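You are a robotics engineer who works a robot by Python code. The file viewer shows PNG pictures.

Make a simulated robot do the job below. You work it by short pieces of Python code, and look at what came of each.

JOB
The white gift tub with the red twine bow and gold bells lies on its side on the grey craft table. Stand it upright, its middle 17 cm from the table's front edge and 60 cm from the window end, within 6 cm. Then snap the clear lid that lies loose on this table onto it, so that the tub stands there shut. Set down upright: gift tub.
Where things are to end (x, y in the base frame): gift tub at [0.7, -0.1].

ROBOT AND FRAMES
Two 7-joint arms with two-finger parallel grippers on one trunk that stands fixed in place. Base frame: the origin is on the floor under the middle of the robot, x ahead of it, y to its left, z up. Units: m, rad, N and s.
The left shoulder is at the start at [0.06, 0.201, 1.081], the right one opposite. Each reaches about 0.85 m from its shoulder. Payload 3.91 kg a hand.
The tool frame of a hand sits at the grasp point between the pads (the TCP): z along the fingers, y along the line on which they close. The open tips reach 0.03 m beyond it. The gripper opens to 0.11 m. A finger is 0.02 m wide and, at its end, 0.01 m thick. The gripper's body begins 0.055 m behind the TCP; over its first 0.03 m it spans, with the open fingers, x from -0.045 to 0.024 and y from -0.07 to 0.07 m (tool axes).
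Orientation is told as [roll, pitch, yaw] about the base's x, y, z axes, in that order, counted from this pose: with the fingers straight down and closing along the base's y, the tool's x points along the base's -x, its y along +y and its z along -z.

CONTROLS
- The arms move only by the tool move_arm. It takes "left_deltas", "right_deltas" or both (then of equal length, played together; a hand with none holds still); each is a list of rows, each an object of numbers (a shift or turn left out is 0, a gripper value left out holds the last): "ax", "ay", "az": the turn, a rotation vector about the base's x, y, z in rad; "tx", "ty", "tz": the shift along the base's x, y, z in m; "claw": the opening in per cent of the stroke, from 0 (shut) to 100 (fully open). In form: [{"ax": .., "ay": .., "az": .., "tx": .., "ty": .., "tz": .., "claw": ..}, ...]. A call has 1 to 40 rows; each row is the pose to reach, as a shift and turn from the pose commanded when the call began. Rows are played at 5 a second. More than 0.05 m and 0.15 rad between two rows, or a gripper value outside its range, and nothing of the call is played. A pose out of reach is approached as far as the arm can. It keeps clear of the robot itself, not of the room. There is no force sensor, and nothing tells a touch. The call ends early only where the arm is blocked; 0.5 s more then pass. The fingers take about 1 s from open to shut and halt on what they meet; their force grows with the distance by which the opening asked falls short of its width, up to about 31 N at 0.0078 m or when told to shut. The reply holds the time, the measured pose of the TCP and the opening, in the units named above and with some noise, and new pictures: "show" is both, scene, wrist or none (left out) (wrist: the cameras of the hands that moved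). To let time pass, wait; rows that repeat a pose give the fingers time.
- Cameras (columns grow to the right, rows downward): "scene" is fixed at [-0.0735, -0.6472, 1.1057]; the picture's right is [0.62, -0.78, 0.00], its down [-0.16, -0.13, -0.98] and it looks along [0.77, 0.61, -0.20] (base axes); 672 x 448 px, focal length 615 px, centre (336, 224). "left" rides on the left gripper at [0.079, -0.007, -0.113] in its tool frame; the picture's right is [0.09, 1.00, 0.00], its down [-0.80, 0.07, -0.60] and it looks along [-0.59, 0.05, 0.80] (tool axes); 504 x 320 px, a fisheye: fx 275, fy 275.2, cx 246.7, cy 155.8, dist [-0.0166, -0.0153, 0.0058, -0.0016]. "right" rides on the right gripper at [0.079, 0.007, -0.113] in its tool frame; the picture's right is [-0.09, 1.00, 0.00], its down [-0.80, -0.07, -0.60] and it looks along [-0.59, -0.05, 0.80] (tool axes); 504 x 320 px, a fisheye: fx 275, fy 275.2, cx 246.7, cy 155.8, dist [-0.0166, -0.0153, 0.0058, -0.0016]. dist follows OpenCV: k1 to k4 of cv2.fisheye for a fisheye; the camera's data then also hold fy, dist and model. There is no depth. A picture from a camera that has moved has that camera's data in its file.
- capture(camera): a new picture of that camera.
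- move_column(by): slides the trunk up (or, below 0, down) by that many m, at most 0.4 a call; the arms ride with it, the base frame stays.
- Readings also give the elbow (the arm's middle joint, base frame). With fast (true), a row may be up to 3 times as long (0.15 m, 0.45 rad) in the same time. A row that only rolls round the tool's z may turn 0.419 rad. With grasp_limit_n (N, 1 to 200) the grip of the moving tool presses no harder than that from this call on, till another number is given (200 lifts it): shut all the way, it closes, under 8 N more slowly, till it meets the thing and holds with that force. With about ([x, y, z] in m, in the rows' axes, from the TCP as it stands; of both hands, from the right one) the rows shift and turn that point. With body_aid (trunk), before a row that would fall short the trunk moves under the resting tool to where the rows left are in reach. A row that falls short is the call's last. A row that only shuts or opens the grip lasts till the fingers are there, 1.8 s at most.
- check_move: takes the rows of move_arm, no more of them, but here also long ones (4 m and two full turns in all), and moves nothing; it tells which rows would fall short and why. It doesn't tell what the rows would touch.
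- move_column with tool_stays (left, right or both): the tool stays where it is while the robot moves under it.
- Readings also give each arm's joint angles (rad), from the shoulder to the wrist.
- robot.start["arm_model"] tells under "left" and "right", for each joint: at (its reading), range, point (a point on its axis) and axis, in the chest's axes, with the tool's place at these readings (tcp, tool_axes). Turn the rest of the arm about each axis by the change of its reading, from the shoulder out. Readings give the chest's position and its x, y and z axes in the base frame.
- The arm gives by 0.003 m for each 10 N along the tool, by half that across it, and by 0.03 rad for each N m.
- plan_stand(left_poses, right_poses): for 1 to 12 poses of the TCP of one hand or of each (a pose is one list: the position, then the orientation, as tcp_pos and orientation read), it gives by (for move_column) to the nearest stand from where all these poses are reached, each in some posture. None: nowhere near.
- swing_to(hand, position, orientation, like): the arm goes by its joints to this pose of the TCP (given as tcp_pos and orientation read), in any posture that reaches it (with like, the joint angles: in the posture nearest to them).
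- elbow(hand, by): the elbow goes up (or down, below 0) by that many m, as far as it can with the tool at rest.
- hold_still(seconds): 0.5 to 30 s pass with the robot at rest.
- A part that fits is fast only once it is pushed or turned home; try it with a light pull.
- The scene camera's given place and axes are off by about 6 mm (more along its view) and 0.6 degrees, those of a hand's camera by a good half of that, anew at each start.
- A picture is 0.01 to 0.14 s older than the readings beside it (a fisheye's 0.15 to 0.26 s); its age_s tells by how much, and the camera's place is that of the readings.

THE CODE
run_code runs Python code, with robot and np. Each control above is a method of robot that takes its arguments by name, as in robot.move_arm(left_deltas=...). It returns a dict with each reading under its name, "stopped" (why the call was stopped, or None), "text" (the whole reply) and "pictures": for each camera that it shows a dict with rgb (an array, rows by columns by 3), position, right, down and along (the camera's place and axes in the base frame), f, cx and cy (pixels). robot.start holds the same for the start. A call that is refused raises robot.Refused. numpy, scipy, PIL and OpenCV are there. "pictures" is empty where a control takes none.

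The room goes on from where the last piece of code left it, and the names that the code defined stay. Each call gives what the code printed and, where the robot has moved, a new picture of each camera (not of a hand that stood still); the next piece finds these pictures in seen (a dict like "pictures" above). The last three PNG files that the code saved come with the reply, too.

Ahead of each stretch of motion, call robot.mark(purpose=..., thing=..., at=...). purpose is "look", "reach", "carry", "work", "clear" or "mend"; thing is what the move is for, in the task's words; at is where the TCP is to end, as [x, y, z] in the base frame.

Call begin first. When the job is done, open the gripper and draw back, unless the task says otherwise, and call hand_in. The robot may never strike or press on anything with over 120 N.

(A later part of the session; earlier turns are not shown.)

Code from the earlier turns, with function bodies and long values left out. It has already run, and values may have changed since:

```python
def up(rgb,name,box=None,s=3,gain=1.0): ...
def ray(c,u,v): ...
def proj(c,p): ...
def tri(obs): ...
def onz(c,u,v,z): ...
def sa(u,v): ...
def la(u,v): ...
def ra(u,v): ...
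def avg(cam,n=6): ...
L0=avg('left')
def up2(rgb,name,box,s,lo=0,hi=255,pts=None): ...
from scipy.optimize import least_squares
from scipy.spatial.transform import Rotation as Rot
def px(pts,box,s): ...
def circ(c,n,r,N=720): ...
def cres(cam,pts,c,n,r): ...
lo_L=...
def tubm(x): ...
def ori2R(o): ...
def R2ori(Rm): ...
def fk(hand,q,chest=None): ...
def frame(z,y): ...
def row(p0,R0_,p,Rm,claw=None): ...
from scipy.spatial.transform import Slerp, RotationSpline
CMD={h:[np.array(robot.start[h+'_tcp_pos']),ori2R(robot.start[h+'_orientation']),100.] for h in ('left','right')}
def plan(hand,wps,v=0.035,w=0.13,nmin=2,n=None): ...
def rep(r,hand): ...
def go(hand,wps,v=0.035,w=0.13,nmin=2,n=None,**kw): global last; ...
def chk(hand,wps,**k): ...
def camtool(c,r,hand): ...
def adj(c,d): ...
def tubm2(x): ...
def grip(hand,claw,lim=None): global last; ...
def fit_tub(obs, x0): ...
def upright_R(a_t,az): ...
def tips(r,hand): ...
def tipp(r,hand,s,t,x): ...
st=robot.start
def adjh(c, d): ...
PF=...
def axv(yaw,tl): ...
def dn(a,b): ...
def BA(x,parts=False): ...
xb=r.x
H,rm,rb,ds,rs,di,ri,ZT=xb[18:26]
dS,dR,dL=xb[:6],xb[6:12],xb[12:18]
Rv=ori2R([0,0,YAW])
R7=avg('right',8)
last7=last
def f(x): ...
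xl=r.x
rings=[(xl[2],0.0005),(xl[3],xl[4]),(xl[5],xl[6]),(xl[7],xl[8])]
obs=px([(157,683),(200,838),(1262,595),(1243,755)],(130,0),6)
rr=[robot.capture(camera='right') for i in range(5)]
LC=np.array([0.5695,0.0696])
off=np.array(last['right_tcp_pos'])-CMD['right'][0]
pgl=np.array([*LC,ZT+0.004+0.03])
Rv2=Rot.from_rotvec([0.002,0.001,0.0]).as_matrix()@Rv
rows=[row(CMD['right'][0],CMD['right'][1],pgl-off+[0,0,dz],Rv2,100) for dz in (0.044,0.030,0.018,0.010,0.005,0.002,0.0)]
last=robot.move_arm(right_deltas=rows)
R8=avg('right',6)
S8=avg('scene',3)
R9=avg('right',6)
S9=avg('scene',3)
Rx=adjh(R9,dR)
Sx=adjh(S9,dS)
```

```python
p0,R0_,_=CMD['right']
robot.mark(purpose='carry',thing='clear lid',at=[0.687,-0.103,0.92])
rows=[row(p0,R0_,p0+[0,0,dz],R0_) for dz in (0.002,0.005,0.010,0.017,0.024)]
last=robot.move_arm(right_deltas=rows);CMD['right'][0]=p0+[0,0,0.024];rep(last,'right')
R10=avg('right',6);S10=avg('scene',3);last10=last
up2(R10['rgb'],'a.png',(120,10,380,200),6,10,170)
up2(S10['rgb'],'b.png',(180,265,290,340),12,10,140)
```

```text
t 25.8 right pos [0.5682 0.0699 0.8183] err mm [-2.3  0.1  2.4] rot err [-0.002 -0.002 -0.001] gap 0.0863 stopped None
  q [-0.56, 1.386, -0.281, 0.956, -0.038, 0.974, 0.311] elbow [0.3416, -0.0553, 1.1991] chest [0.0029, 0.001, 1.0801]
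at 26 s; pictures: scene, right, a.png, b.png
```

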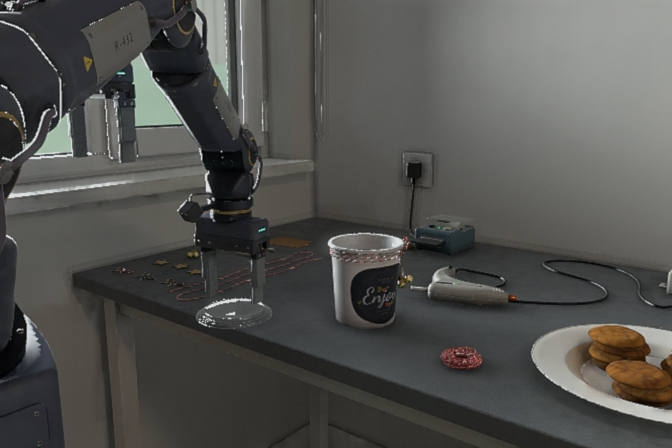

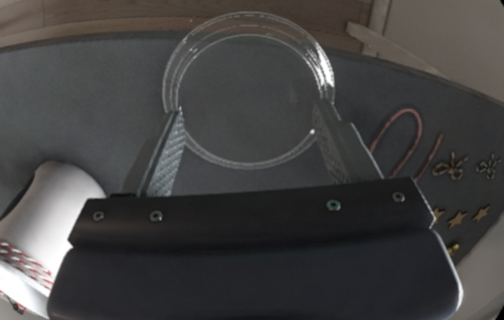

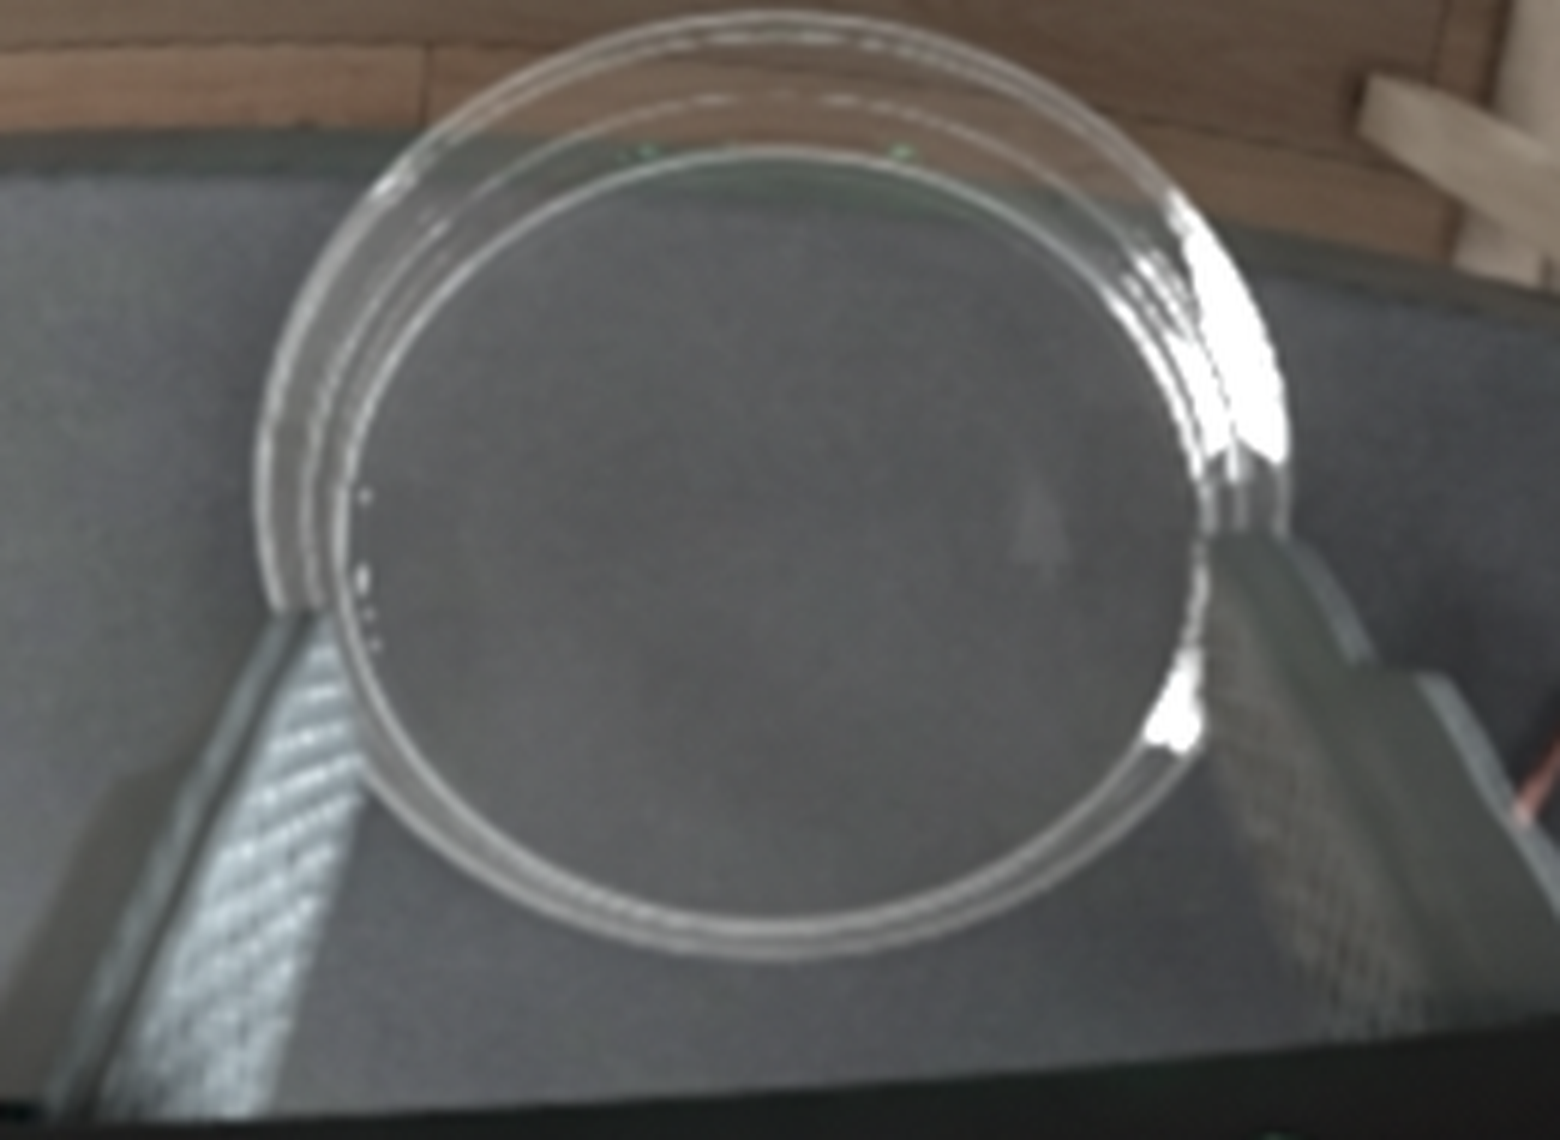

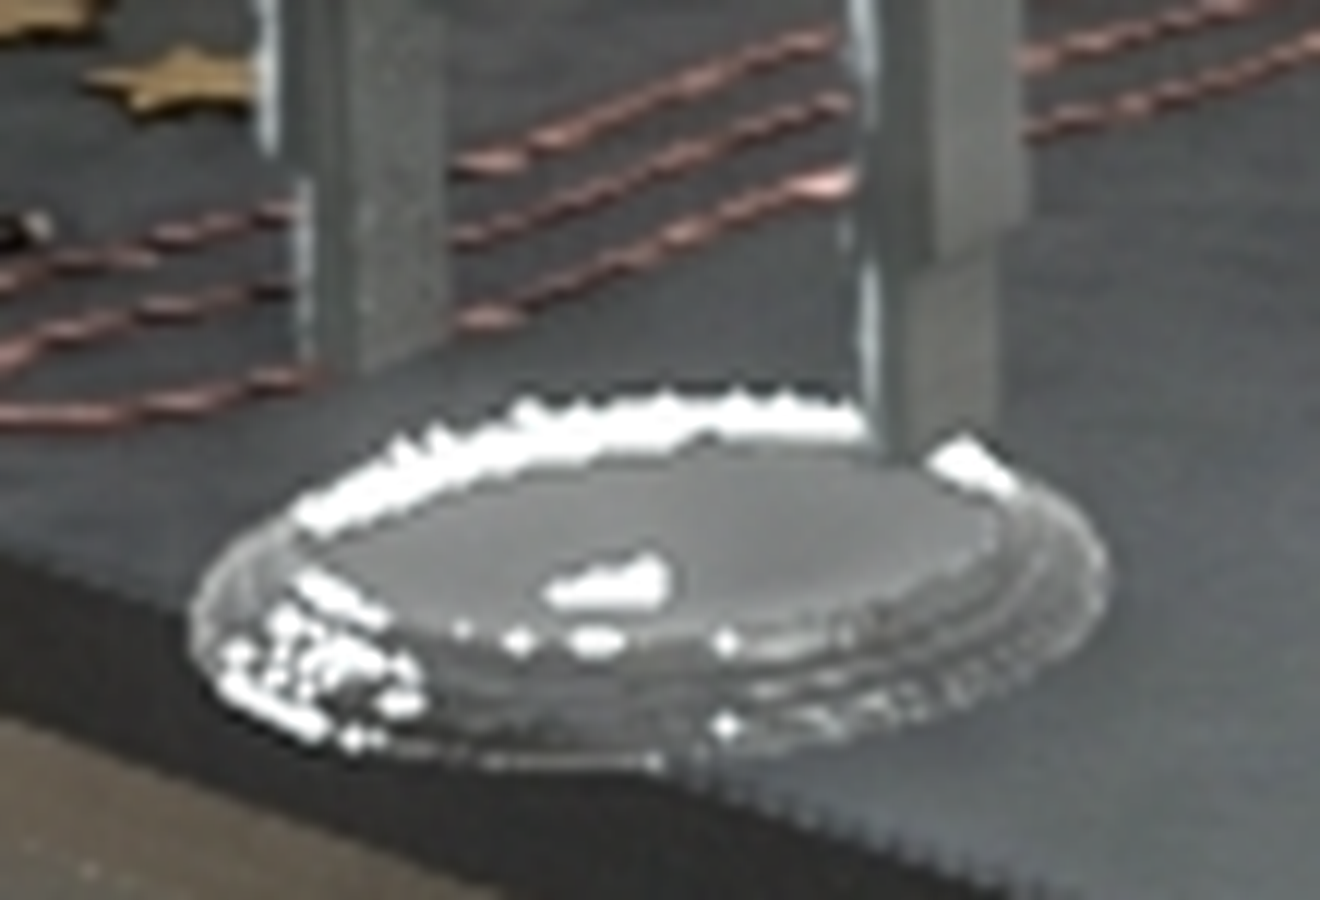

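```python
Rx7=adjh(R7,dR);Rx8=adjh(R8,dR);Rx10=adjh(R10,dR)
def edges(cam,img,cols,v0,v1):
    out=[]
    for u in cols:
        g=img[v0:v1,u-2:u+3].mean(1);b=g[:,2];r_=g[:,0]-g[:,2]
        db=np.diff(b);i=np.argmax(db);w=db[max(i-2,0):i+3].clip(0);vt=v0+0.5+(np.arange(max(i-2,0),max(i-2,0)+len(w))*w).sum()/w.sum()
        dr=-np.diff(r_);j=np.argmax(dr);vb=v0+0.5+j
        p=onz(cam,u,vt,ZT);o,d=ray(cam,u,vb);pb=o+d*(p[0]-o[0])/d[0]
        out.append((p.round(4),round(pb[2],3)))
    return out
for o in edges(Rx7,R7['rgb'],[100,130,160,235,250],15,45): print(o)
for o in edges(Rx8,R8['rgb'],[100,130,150,240,260],30,65): print(o)
bx=(120,10)
q1=px([(257,470),(272,370),(320,262),(400,165),(500,88),(630,33),(770,13),(900,28),(1020,75),(1130,160),(1285,500),(1150,800),(1040,885),(920,940),(780,960),(640,940),(510,890),(410,820),(268,590)],bx,6)
q4=px([(340,520),(352,440),(390,350),(450,268),(540,200),(650,160),(780,148),(900,168),(1010,215),(1100,295),(1208,510),(1110,790),(1010,868),(900,910),(780,924),(650,908),(530,860),(440,790),(375,700),(345,600)],bx,6)
f=lambda x:np.concatenate([cres(Rx10,q1,[*x[:2],ZT+0.0005],[0,0,1],x[2]),cres(Rx10,q4,[*x[:2],ZT+x[4]],[0,0,1],x[3])])
r=least_squares(f,[0.57,0.07,0.0607,0.048,0.011],x_scale=0.01);print('lid now',r.x.round(4),np.abs(r.fun).mean())
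def Rpin(al,az,sgn=1):
    z=np.array([np.cos(az)*np.cos(al),np.sin(az)*np.cos(al),np.sin(al)]);return frame(z,[0,0,sgn])
pL,RL,_=CMD['left'];d2r=np.radians
for sgn in (1,-1):
    seq=[([0.448,0.07,0.7655],Rpin(0,0,sgn)),([0.498,0.07,0.7655],Rpin(0,0,sgn)),([0.51,0.07,0.82],Rpin(d2r(15),0,sgn)),([0.55,0.03,0.91],Rpin(d2r(28),d2r(-15),sgn)),([0.625,-0.068,0.895],Rpin(d2r(28),d2r(-30),sgn))]
    print(sgn,robot.check_move(left_deltas=[row(pL,RL,p,R_) for p,R_ in seq])['text'])
```

```text
(array([ 0.5301, -0.0492,  0.7598]), np.float64(0.728))
(array([ 0.53  , -0.0217,  0.7598]), np.float64(0.729))
(array([0.5187, 0.0031, 0.7598]), np.float64(0.795))
(array([0.524 , 0.0591, 0.7598]), np.float64(0.761))
(array([0.523 , 0.0699, 0.7598]), np.float64(0.775))
(array([ 0.531 , -0.0231,  0.7598]), np.float64(0.73))
(array([ 0.5311, -0.0023,  0.7598]), np.float64(0.732))
(array([0.5312, 0.0104, 0.7598]), np.float64(0.729))
(array([0.5256, 0.0619, 0.7598]), np.float64(0.757))
(array([0.5246, 0.0728, 0.7598]), np.float64(0.761))
lid now [0.5706 0.0706 0.0604 0.0483 0.0099] 0.45572129117924376
1 left hand would fall short: row 4, 5 (row 4: the arm would meet the other arm; short by 0.033 m and 0.105 rad; another posture of the arm reaches the last pose; with body_aid the robot looks for a place from which the rows are in reach)
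-1 left hand would fall short: row 4, 5 (row 4: the arm would meet the other arm; short by 0.033 m and 0.105 rad; another posture of the arm reaches the last pose; with body_aid the robot looks for a place from which the rows are in reach)
at 29 s; pictures: scene, right
```

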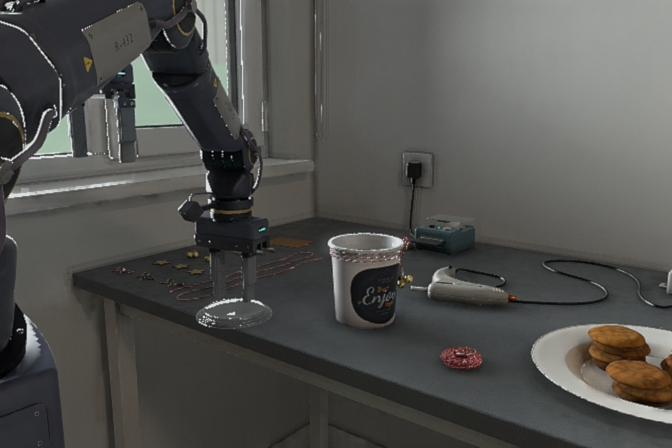

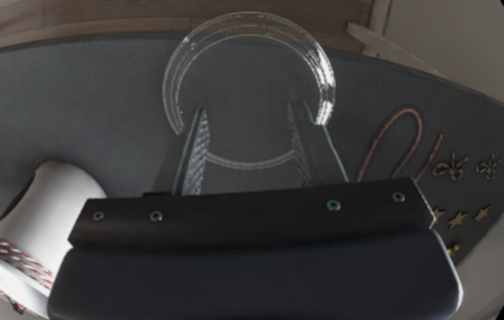

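```python
CMD['right'][2]=55
RH=np.array([0.655,-0.16,1.0]);RvH=ori2R([0,0,0.2])
wr=[(np.array([0.572,0.055,0.90]),RvH,65),(np.array([0.61,-0.05,0.98]),RvH,80),(RH,RvH,80)]
PL0=np.array([0.458,0.0705,0.7655]);Rp0=Rpin(0,0,1)
wl=[(np.array([0.425,0.13,0.90]),Slerp([0,1],Rot.from_matrix([CMD['left'][1],Rp0]))(0.5).as_matrix(),60),(np.array([0.445,0.078,0.78]),Slerp([0,1],Rot.from_matrix([CMD['left'][1],Rp0]))(0.93).as_matrix(),32),(PL0,Rp0,30)]
def both(wl,wr,dl=0,dr=0,kl={},kr={}):
    rl,el=plan('left',wl,**kl);rr,er=plan('right',wr,**kr)
    rl=[dict(tx=0.0)]*dl+rl;rr=[dict(tx=0.0)]*dr+rr;n=max(len(rl),len(rr))
    rl=rl+[rl[-1]]*(n-len(rl));rr=rr+[rr[-1]]*(n-len(rr))
    return rl,rr,el,er
rl,rr,el,er=both(wl,wr,dl=1,kr=dict(v=0.03))
print(len(rl),robot.check_move(left_deltas=rl,right_deltas=rr)['text'])
```

```text
20 every row is in reach
at 31 s; pictures: scene, right
```

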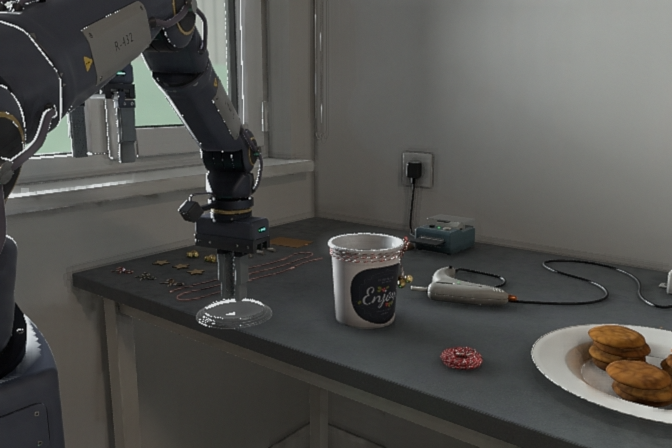

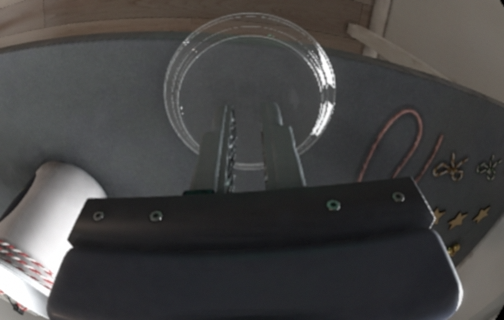

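```python
CMD['right'][2]=18
wr=[(w_[0],w_[1],18) for w_ in wr]
rl,rr,el,er=both(wl,wr,dl=1,kr=dict(v=0.03))
robot.mark(purpose='reach',thing='clear lid',at=[0.498,0.0705,0.7655])
last=robot.move_arm(left_deltas=rl,right_deltas=rr);CMD['left']=el;CMD['right']=er
rep(last,'left');rep(last,'right')
L11=avg('left',6);R11=avg('right',6);S11=avg('scene',3);last11=last
LC=np.array([0.570,0.0705])
up2(L11['rgb'],'a.png',(150,0,350,200),6,5,150,[proj(adjh(L11,dL),circ([*LC,ZT+h],[0,0,1],r_,60)) for r_,h in rings]+[proj(adjh(L11,dL),tips(last,'left'))])
up2(R11['rgb'],'b.png',(200,20,440,220),5,5,230,[proj(adjh(R11,dR),circ([0.687,-0.103,ZT+H],[0,0,1],rm,90))])
```

```text
t 36.3 left pos [0.4584 0.0697 0.7637] err mm [ 0.4 -0.8 -1.8] rot err [-0.001  0.001 -0.   ] gap 0.0333 stopped None
  q [-0.836, 1.93, -0.457, 1.859, -2.26, 1.639, 2.007] elbow [0.2724, -0.0609, 1.0459] chest [0.0018, -0.0008, 1.0795]
t 36.3 right pos [ 0.6537 -0.1595  1.001 ] err mm [-1.3  0.5  1. ] rot err [ 0.002 -0.001 -0.001] gap 0.0205 stopped None
  q [-0.255, 1.056, -0.326, 0.74, -0.065, 1.396, -0.101] elbow [0.3464, -0.1879, 1.2601] chest [0.0018, -0.0008, 1.0795]
at 36 s; pictures: scene, right, left, a.png, b.png
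```

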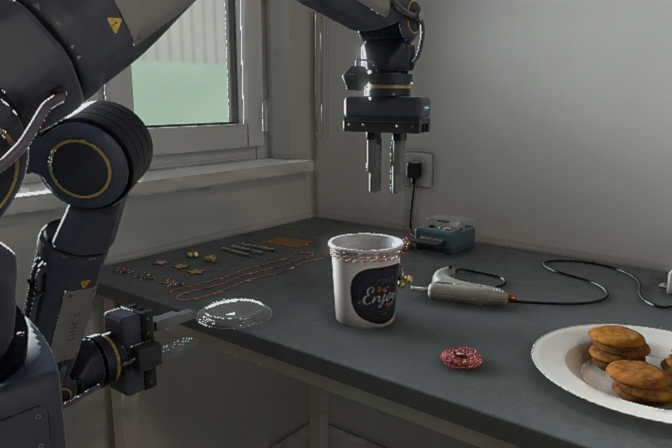

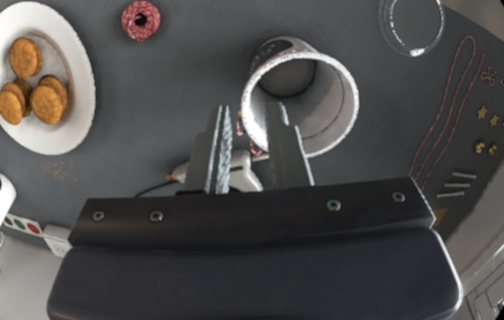

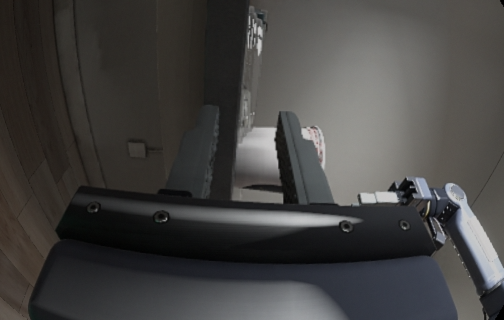

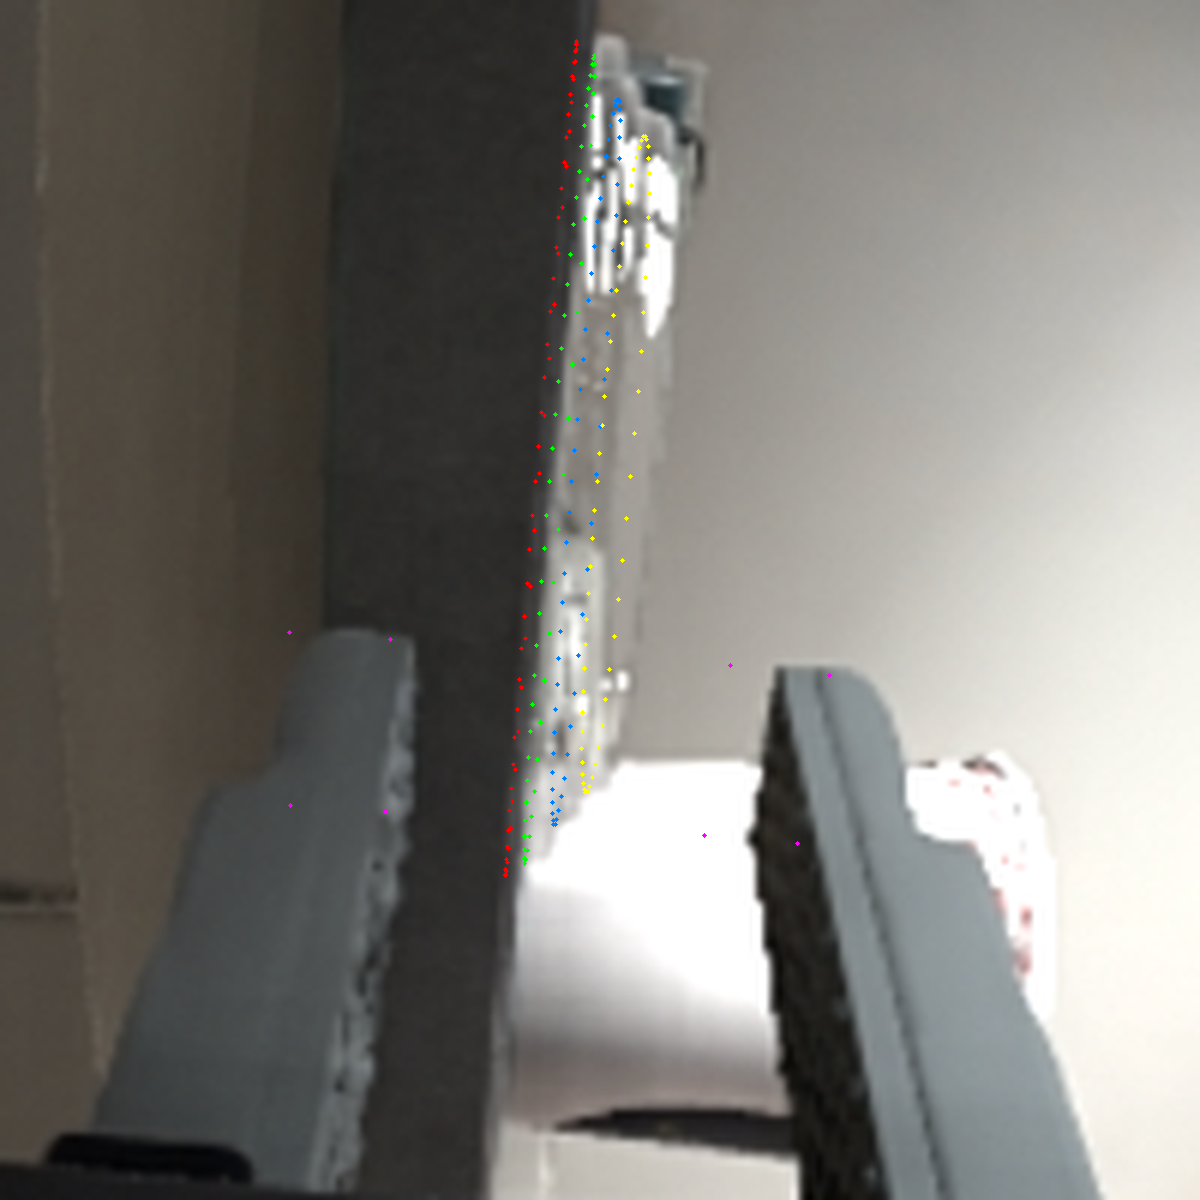

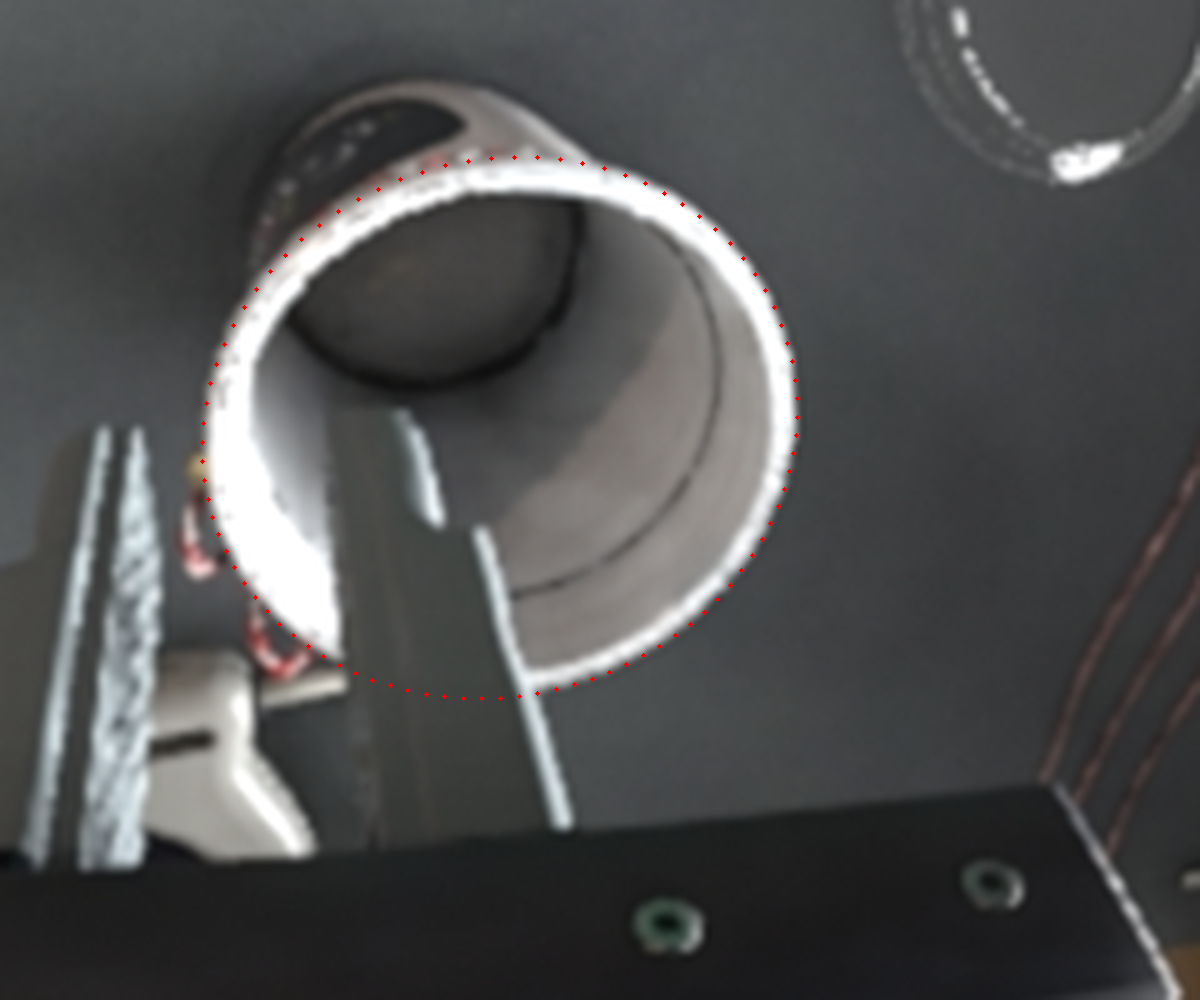

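```python
pL,RL,_=CMD['left']
TC=np.array([0.687,-0.103])
for al in (20,28,35):
  for az in (-15,-30,-45):
    z=Rpin(d2r(al),d2r(az))[:,2];h=np.array([np.cos(d2r(az)),np.sin(d2r(az)),0])
    tip=np.array([*TC,0.91])-h*0.043
    seq=[([0.498,0.07,0.7655],Rpin(0,0)),([0.505,0.07,0.80],Rpin(d2r(al*0.5),0)),([0.52,0.05,0.88],Rpin(d2r(al),d2r(az*0.4))),(tip-z*0.03+[0,0,0.02],Rpin(d2r(al),d2r(az))),(tip-z*0.03,Rpin(d2r(al),d2r(az))),(tip-z*0.08,Rpin(d2r(al),d2r(az)))]
    print(al,az,robot.check_move(left_deltas=[row(pL,RL,p,R_) for p,R_ in seq])['text'])
up2(L11['rgb'],'a.png',(225,0,285,70),16,20,220)
up2(L11['rgb'],'b.png',(190,90,310,170),11,5,170)
```

```text
20 -15 every row is in reach
20 -30 every row is in reach
20 -45 every row is in reach
28 -15 every row is in reach
28 -30 every row is in reach
28 -45 every row is in reach
35 -15 every row is in reach
35 -30 every row is in reach
35 -45 every row is in reach
at 36 s; pictures: scene, a.png, b.png
```

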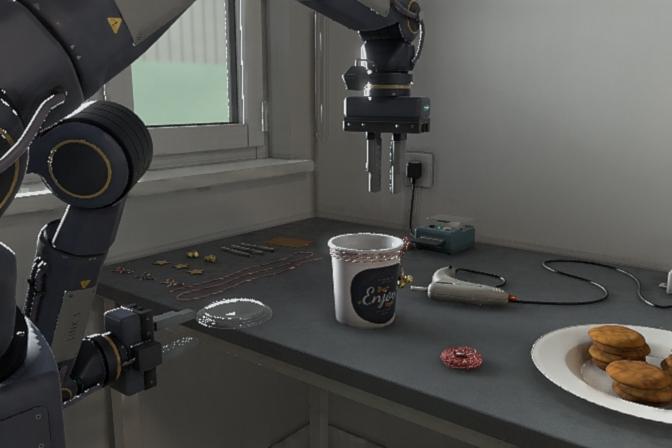

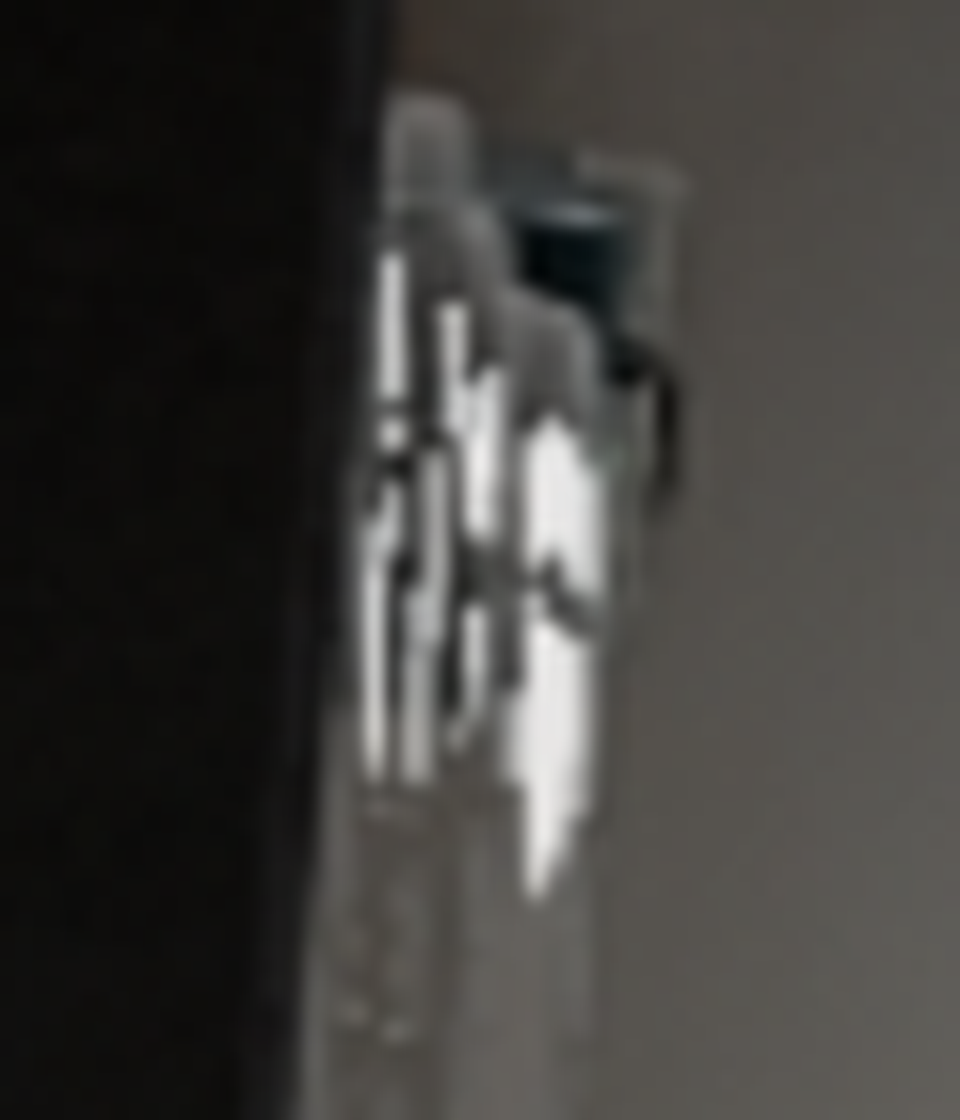

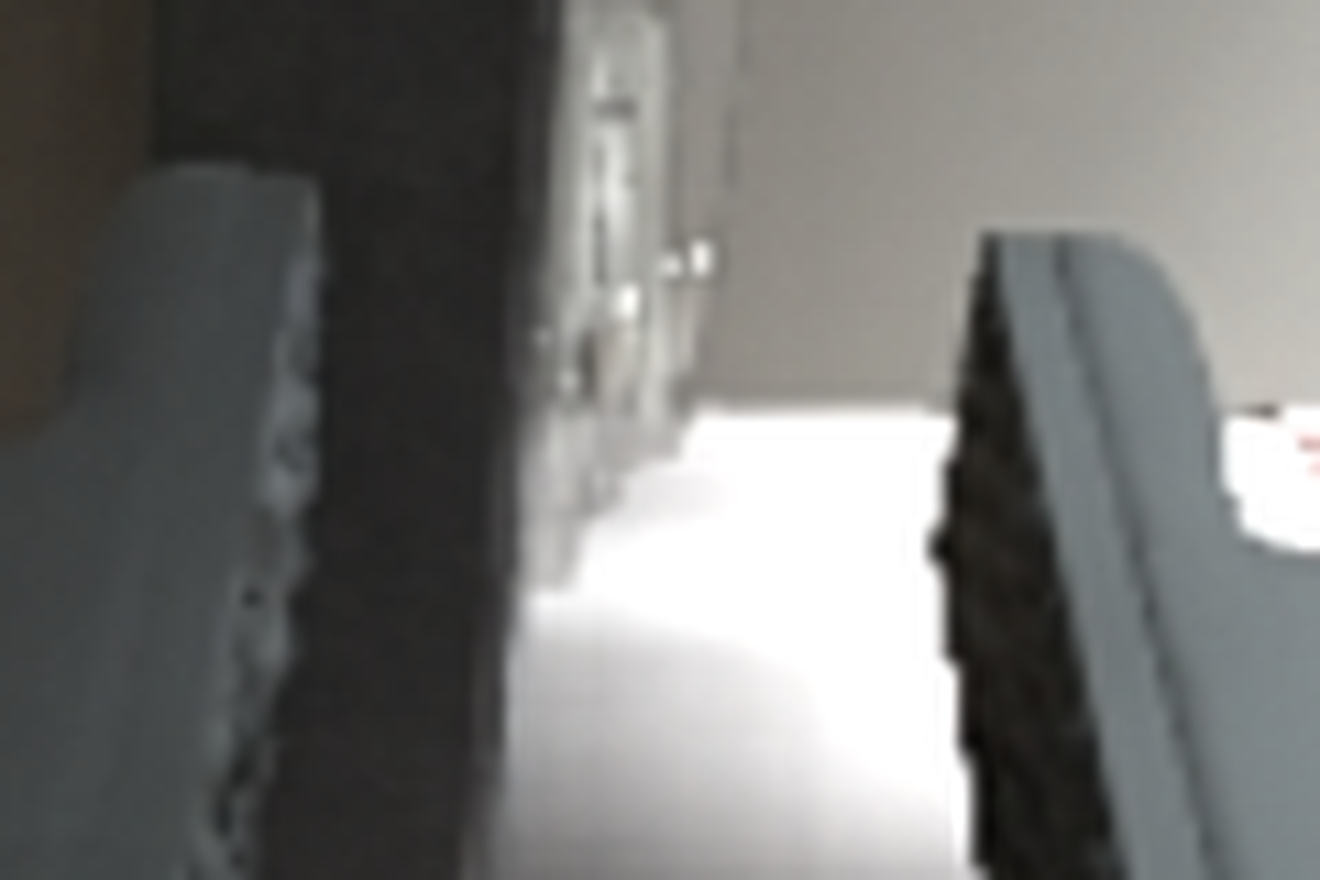

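```python
t11=px([(318,178),(985,232),(935,545)],(190,90),11)
t0=np.array([la(461,308)[1:],la(472,392)[1:],la(1022,356)[1:],la(1003,435)[1:]])
sk=np.vstack([px([(385,95)],(225,0),16),px([(527,595)],(190,90),11)])
skb=np.vstack([px([(385,150),(335,700),(305,1050)],(225,0),16),px([(555,150),(530,480)],(190,90),11)])
featP=xb[41:53].reshape(4,3)
def fL(x,parts=False):
    d=x[:6];ex=x[6];c11=adjh(L11,d);c0=adjh(L0,d);o={}
    o['t11']=np.concatenate([(proj(c11,tipp(last11,'left',s,ex,xx))[0]-uv)/0.8 for (s,xx),uv in zip([(-1,.01),(1,.01),(1,-.01)],t11)])
    o['t0']=np.concatenate([(proj(c0,tipp(st,'left',s,ex,xx))[0]-uv)/1.0 for (s,xx),uv in zip([(-1,.01),(-1,-.01),(1,.01),(1,-.01)],t0)])
    o['feat']=np.concatenate([(proj(c0,featP[i])[0]-[ob[1][1],ob[1][2]])/1.2 for i,(ob,_,_) in enumerate(PF)])
    o['lid0']=cres(c0,lo_L,[*LC,ZT+0.001],[0,0,1],0.0612)/1.5
    q=proj(c11,circ([x[7],x[8],x[9]],[0,0,1],0.0607))
    o['ends']=np.concatenate([(q[np.argmin(q[:,1])]-sk[0])/0.8,(q[np.argmax(q[:,1])]-sk[1])/0.8])
    o['pr']=np.concatenate([d[:3]/0.0025,d[3:]/0.005,(x[7:10]-[*LC,ZT])/0.0015])
    return o if parts else np.concatenate(list(o.values()))
r=least_squares(fL,np.concatenate([np.zeros(7),LC,[ZT]]),x_scale=0.01);print(r.x.round(4));print({k:v.round(1) for k,v in fL(r.x,True).items()})
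dL=r.x[:6]
up2(L11['rgb'],'a.png',(150,0,350,200),6,5,150,[proj(adjh(L11,dL),circ([r.x[7],r.x[8],r.x[9]+h],[0,0,1],r_,60)) for r_,h in [(0.0607,0),(0.0605,0.0045),(0.054,0.007),(0.048,0.012)]]+[proj(adjh(L11,dL),tips(last11,'left'))])
up2(S11['rgb'],'b.png',(130,285,290,365),8,10,140,[proj(adjh(S11,dS),tips(last11,'left'))])
```

```text
[-0.0018 -0.0003 -0.0007  0.003   0.0051 -0.0009  0.0019  0.5709  0.0715  0.7606]
{'t11': array([-3.7, -0.1, -1.1,  0.2, -1.5, -0.2]), 't0': array([ 3.1,  0.1,  1.8,  0.7,  2.8, -0.6,  1. , -0.3]), 'feat': array([-0.4, -0.1,  0.5,  0.1,  0.6, -0.3,  1.3,  0.3]), 'lid0': array([-0.5, -0.2,  0.2,  0.3,  0.2, -0. ,  0.4,  0.8,  0.1,  0.2,  0.3,  0.4,  0.6,  0.5, -0.1]), 'ends': array([ 0.5, -0.1, -0.8,  0.4]), 'pr': array([-0.7, -0.1, -0.3,  0.6,  1. , -0.2,  0.6,  0.6,  0.6])}
at 36 s; pictures: a.png, b.png
```

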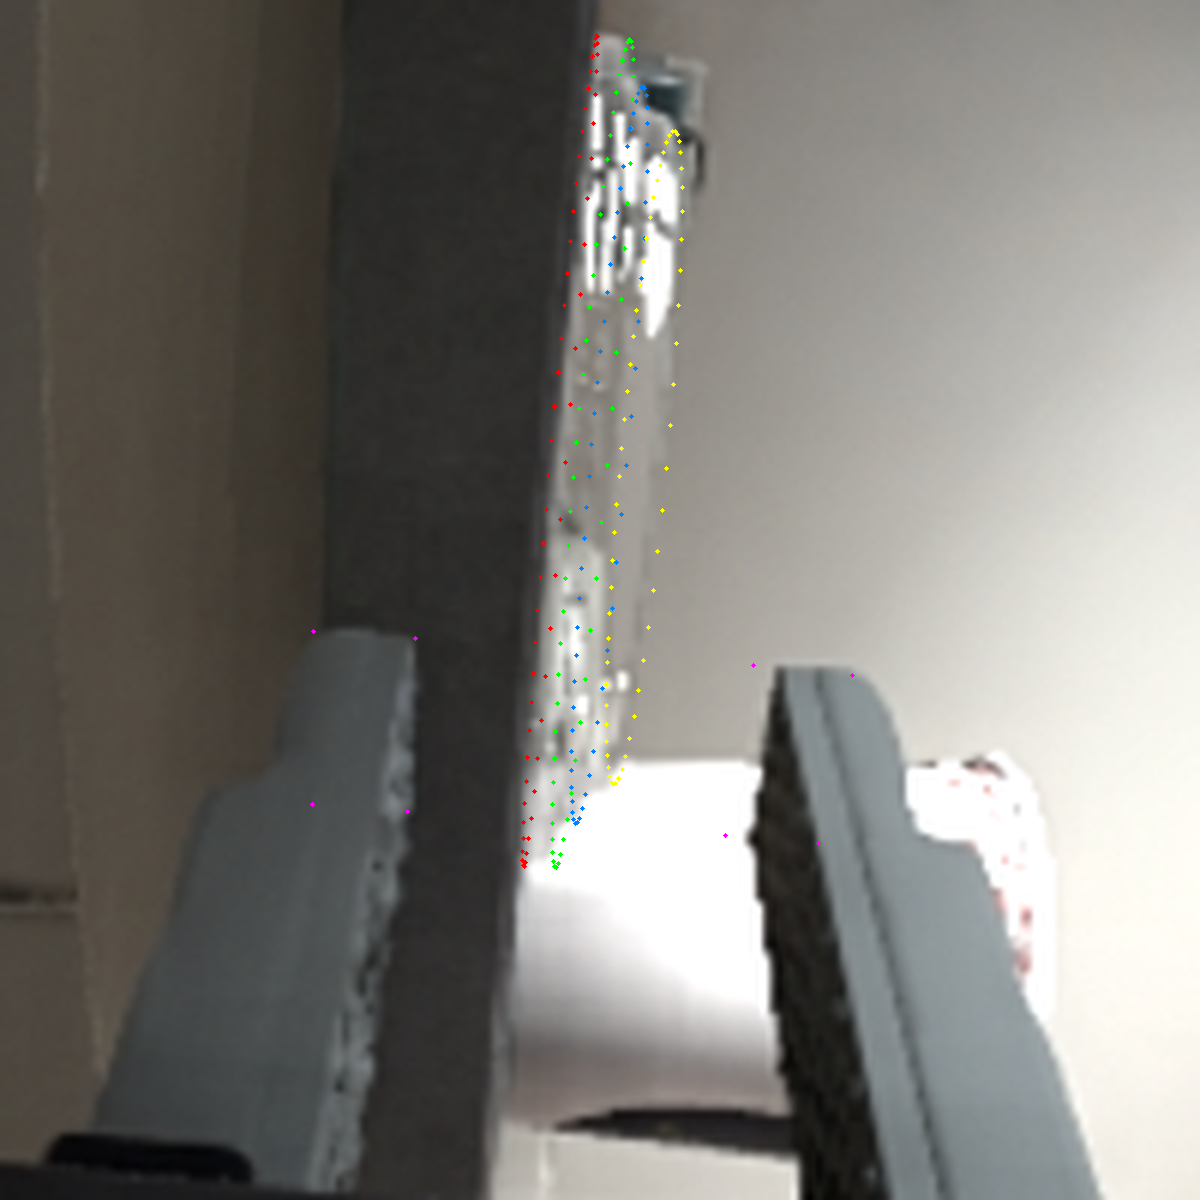

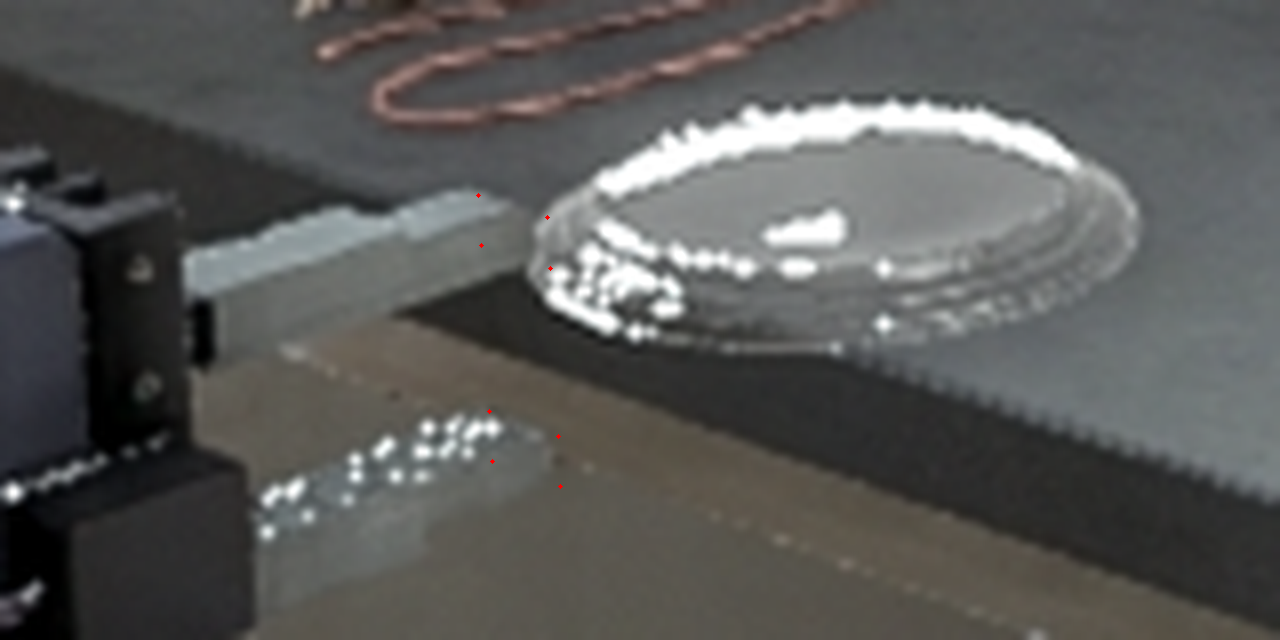

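```python
off=np.array(last11['left_tcp_pos'])-CMD['left'][0]
pp_=np.array([0.4984,0.0708,0.7652])-off
robot.mark(purpose='reach',thing='clear lid',at=[0.498,0.071,0.765])
go('left',[(pp_,Rp0,27)],v=0.012)
L12=avg('left',4);last12=last
up2(L12['rgb'],'a.png',(170,0,330,210),6,5,170,[proj(adjh(L12,dL),tips(last,'left')),proj(adjh(L12,dL),np.array([[0.5305,y,z] for y in (0.0808,0.0608) for z in np.arange(0.73,0.761,0.005)]))])
```

```text
6 rows
t 37.8 left pos [0.4972 0.0709 0.7659] err mm [-0.8 -0.7 -1.1] rot err [ 0.002  0.003 -0.001] gap 0.03 stopped None
  q [-0.798, 1.902, -0.531, 1.785, -2.321, 1.548, 1.977] elbow [0.2831, -0.0483, 1.0564] chest [0.0019, -0.0008, 1.0795]
at 38 s; pictures: scene, left, a.png
```

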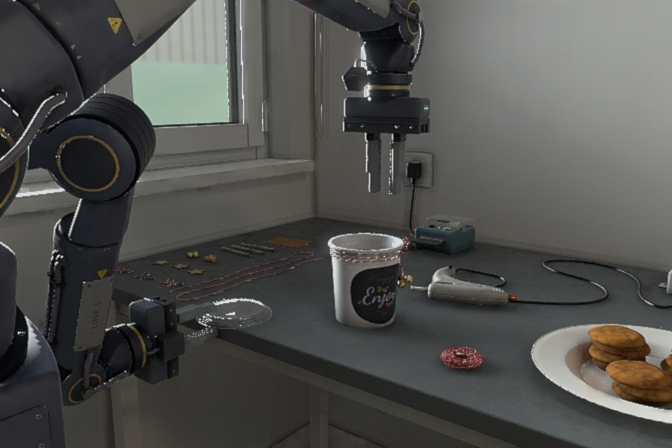

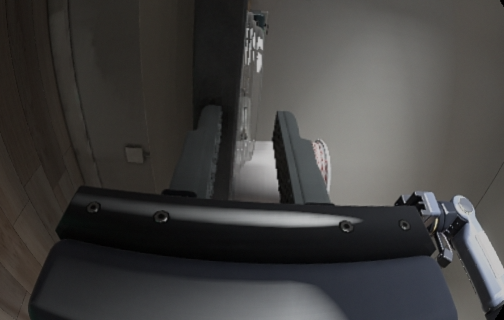

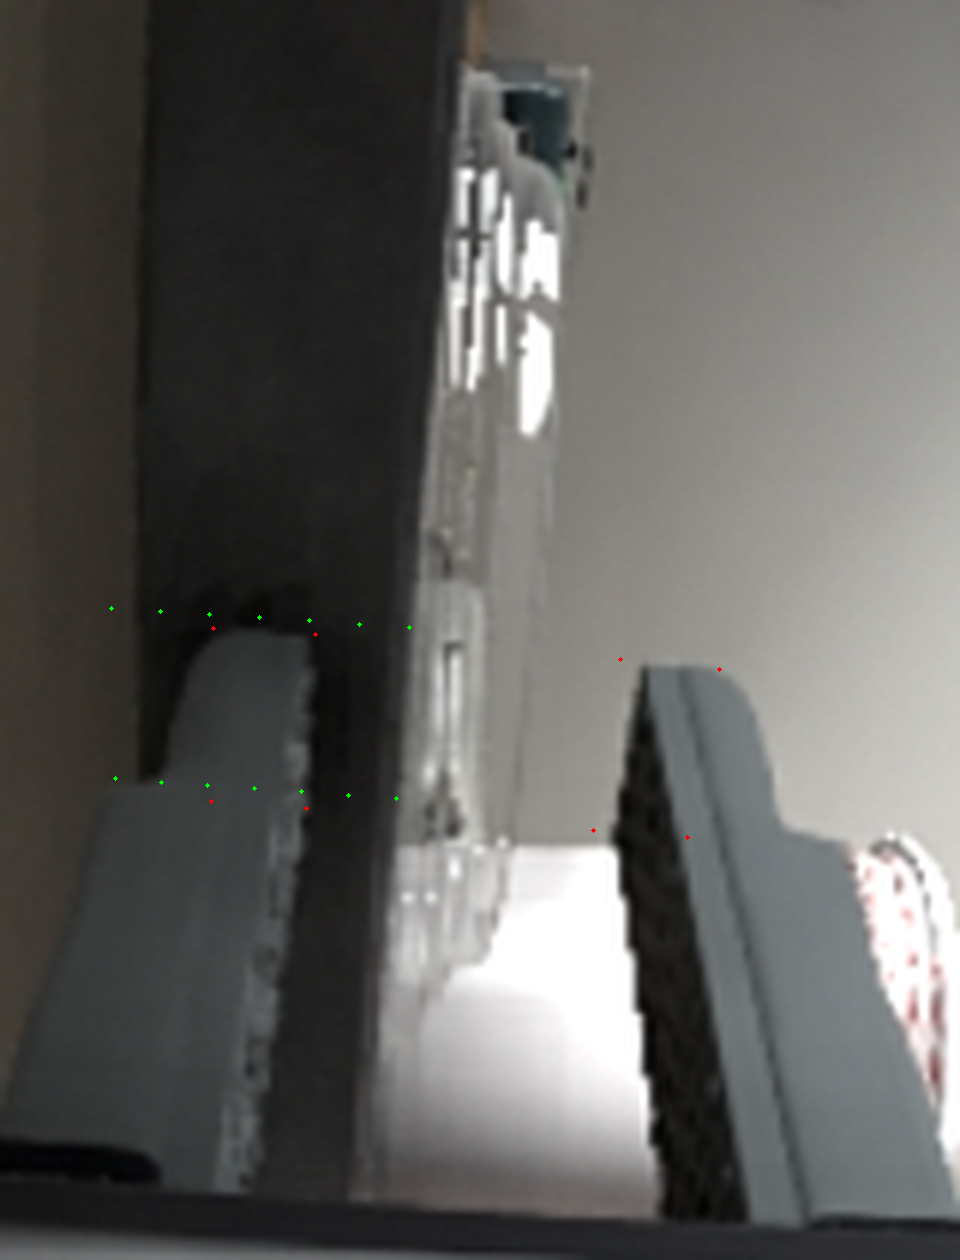

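```python
p0,R0_,_=CMD['left']
last=robot.move_arm(left_deltas=[dict(tx=0.0014,tz=-0.001,claw=24),dict(tx=0.0014,tz=-0.001,claw=0)],grasp_limit_n=15)
CMD['left']=[p0+[0.0014,0,-0.001],R0_,0];rep(last,'left')
L13=avg('left',4);S13=avg('scene',2);last13=last
up2(L13['rgb'],'a.png',(170,0,330,210),6,5,170)
up2(S13['rgb'],'b.png',(150,285,290,355),9,10,140)
```

```text
t 39.3 left pos [0.4976 0.0725 0.7673] err mm [-1.8  0.9  1.3] rot err [-0.002 -0.002 -0.003] gap 0.0108 stopped None
  q [-0.792, 1.908, -0.534, 1.775, -2.321, 1.552, 1.977] elbow [0.2829, -0.0476, 1.0519] chest [0.0017, -0.0008, 1.0796]
at 39 s; pictures: scene, left, a.png, b.png
```

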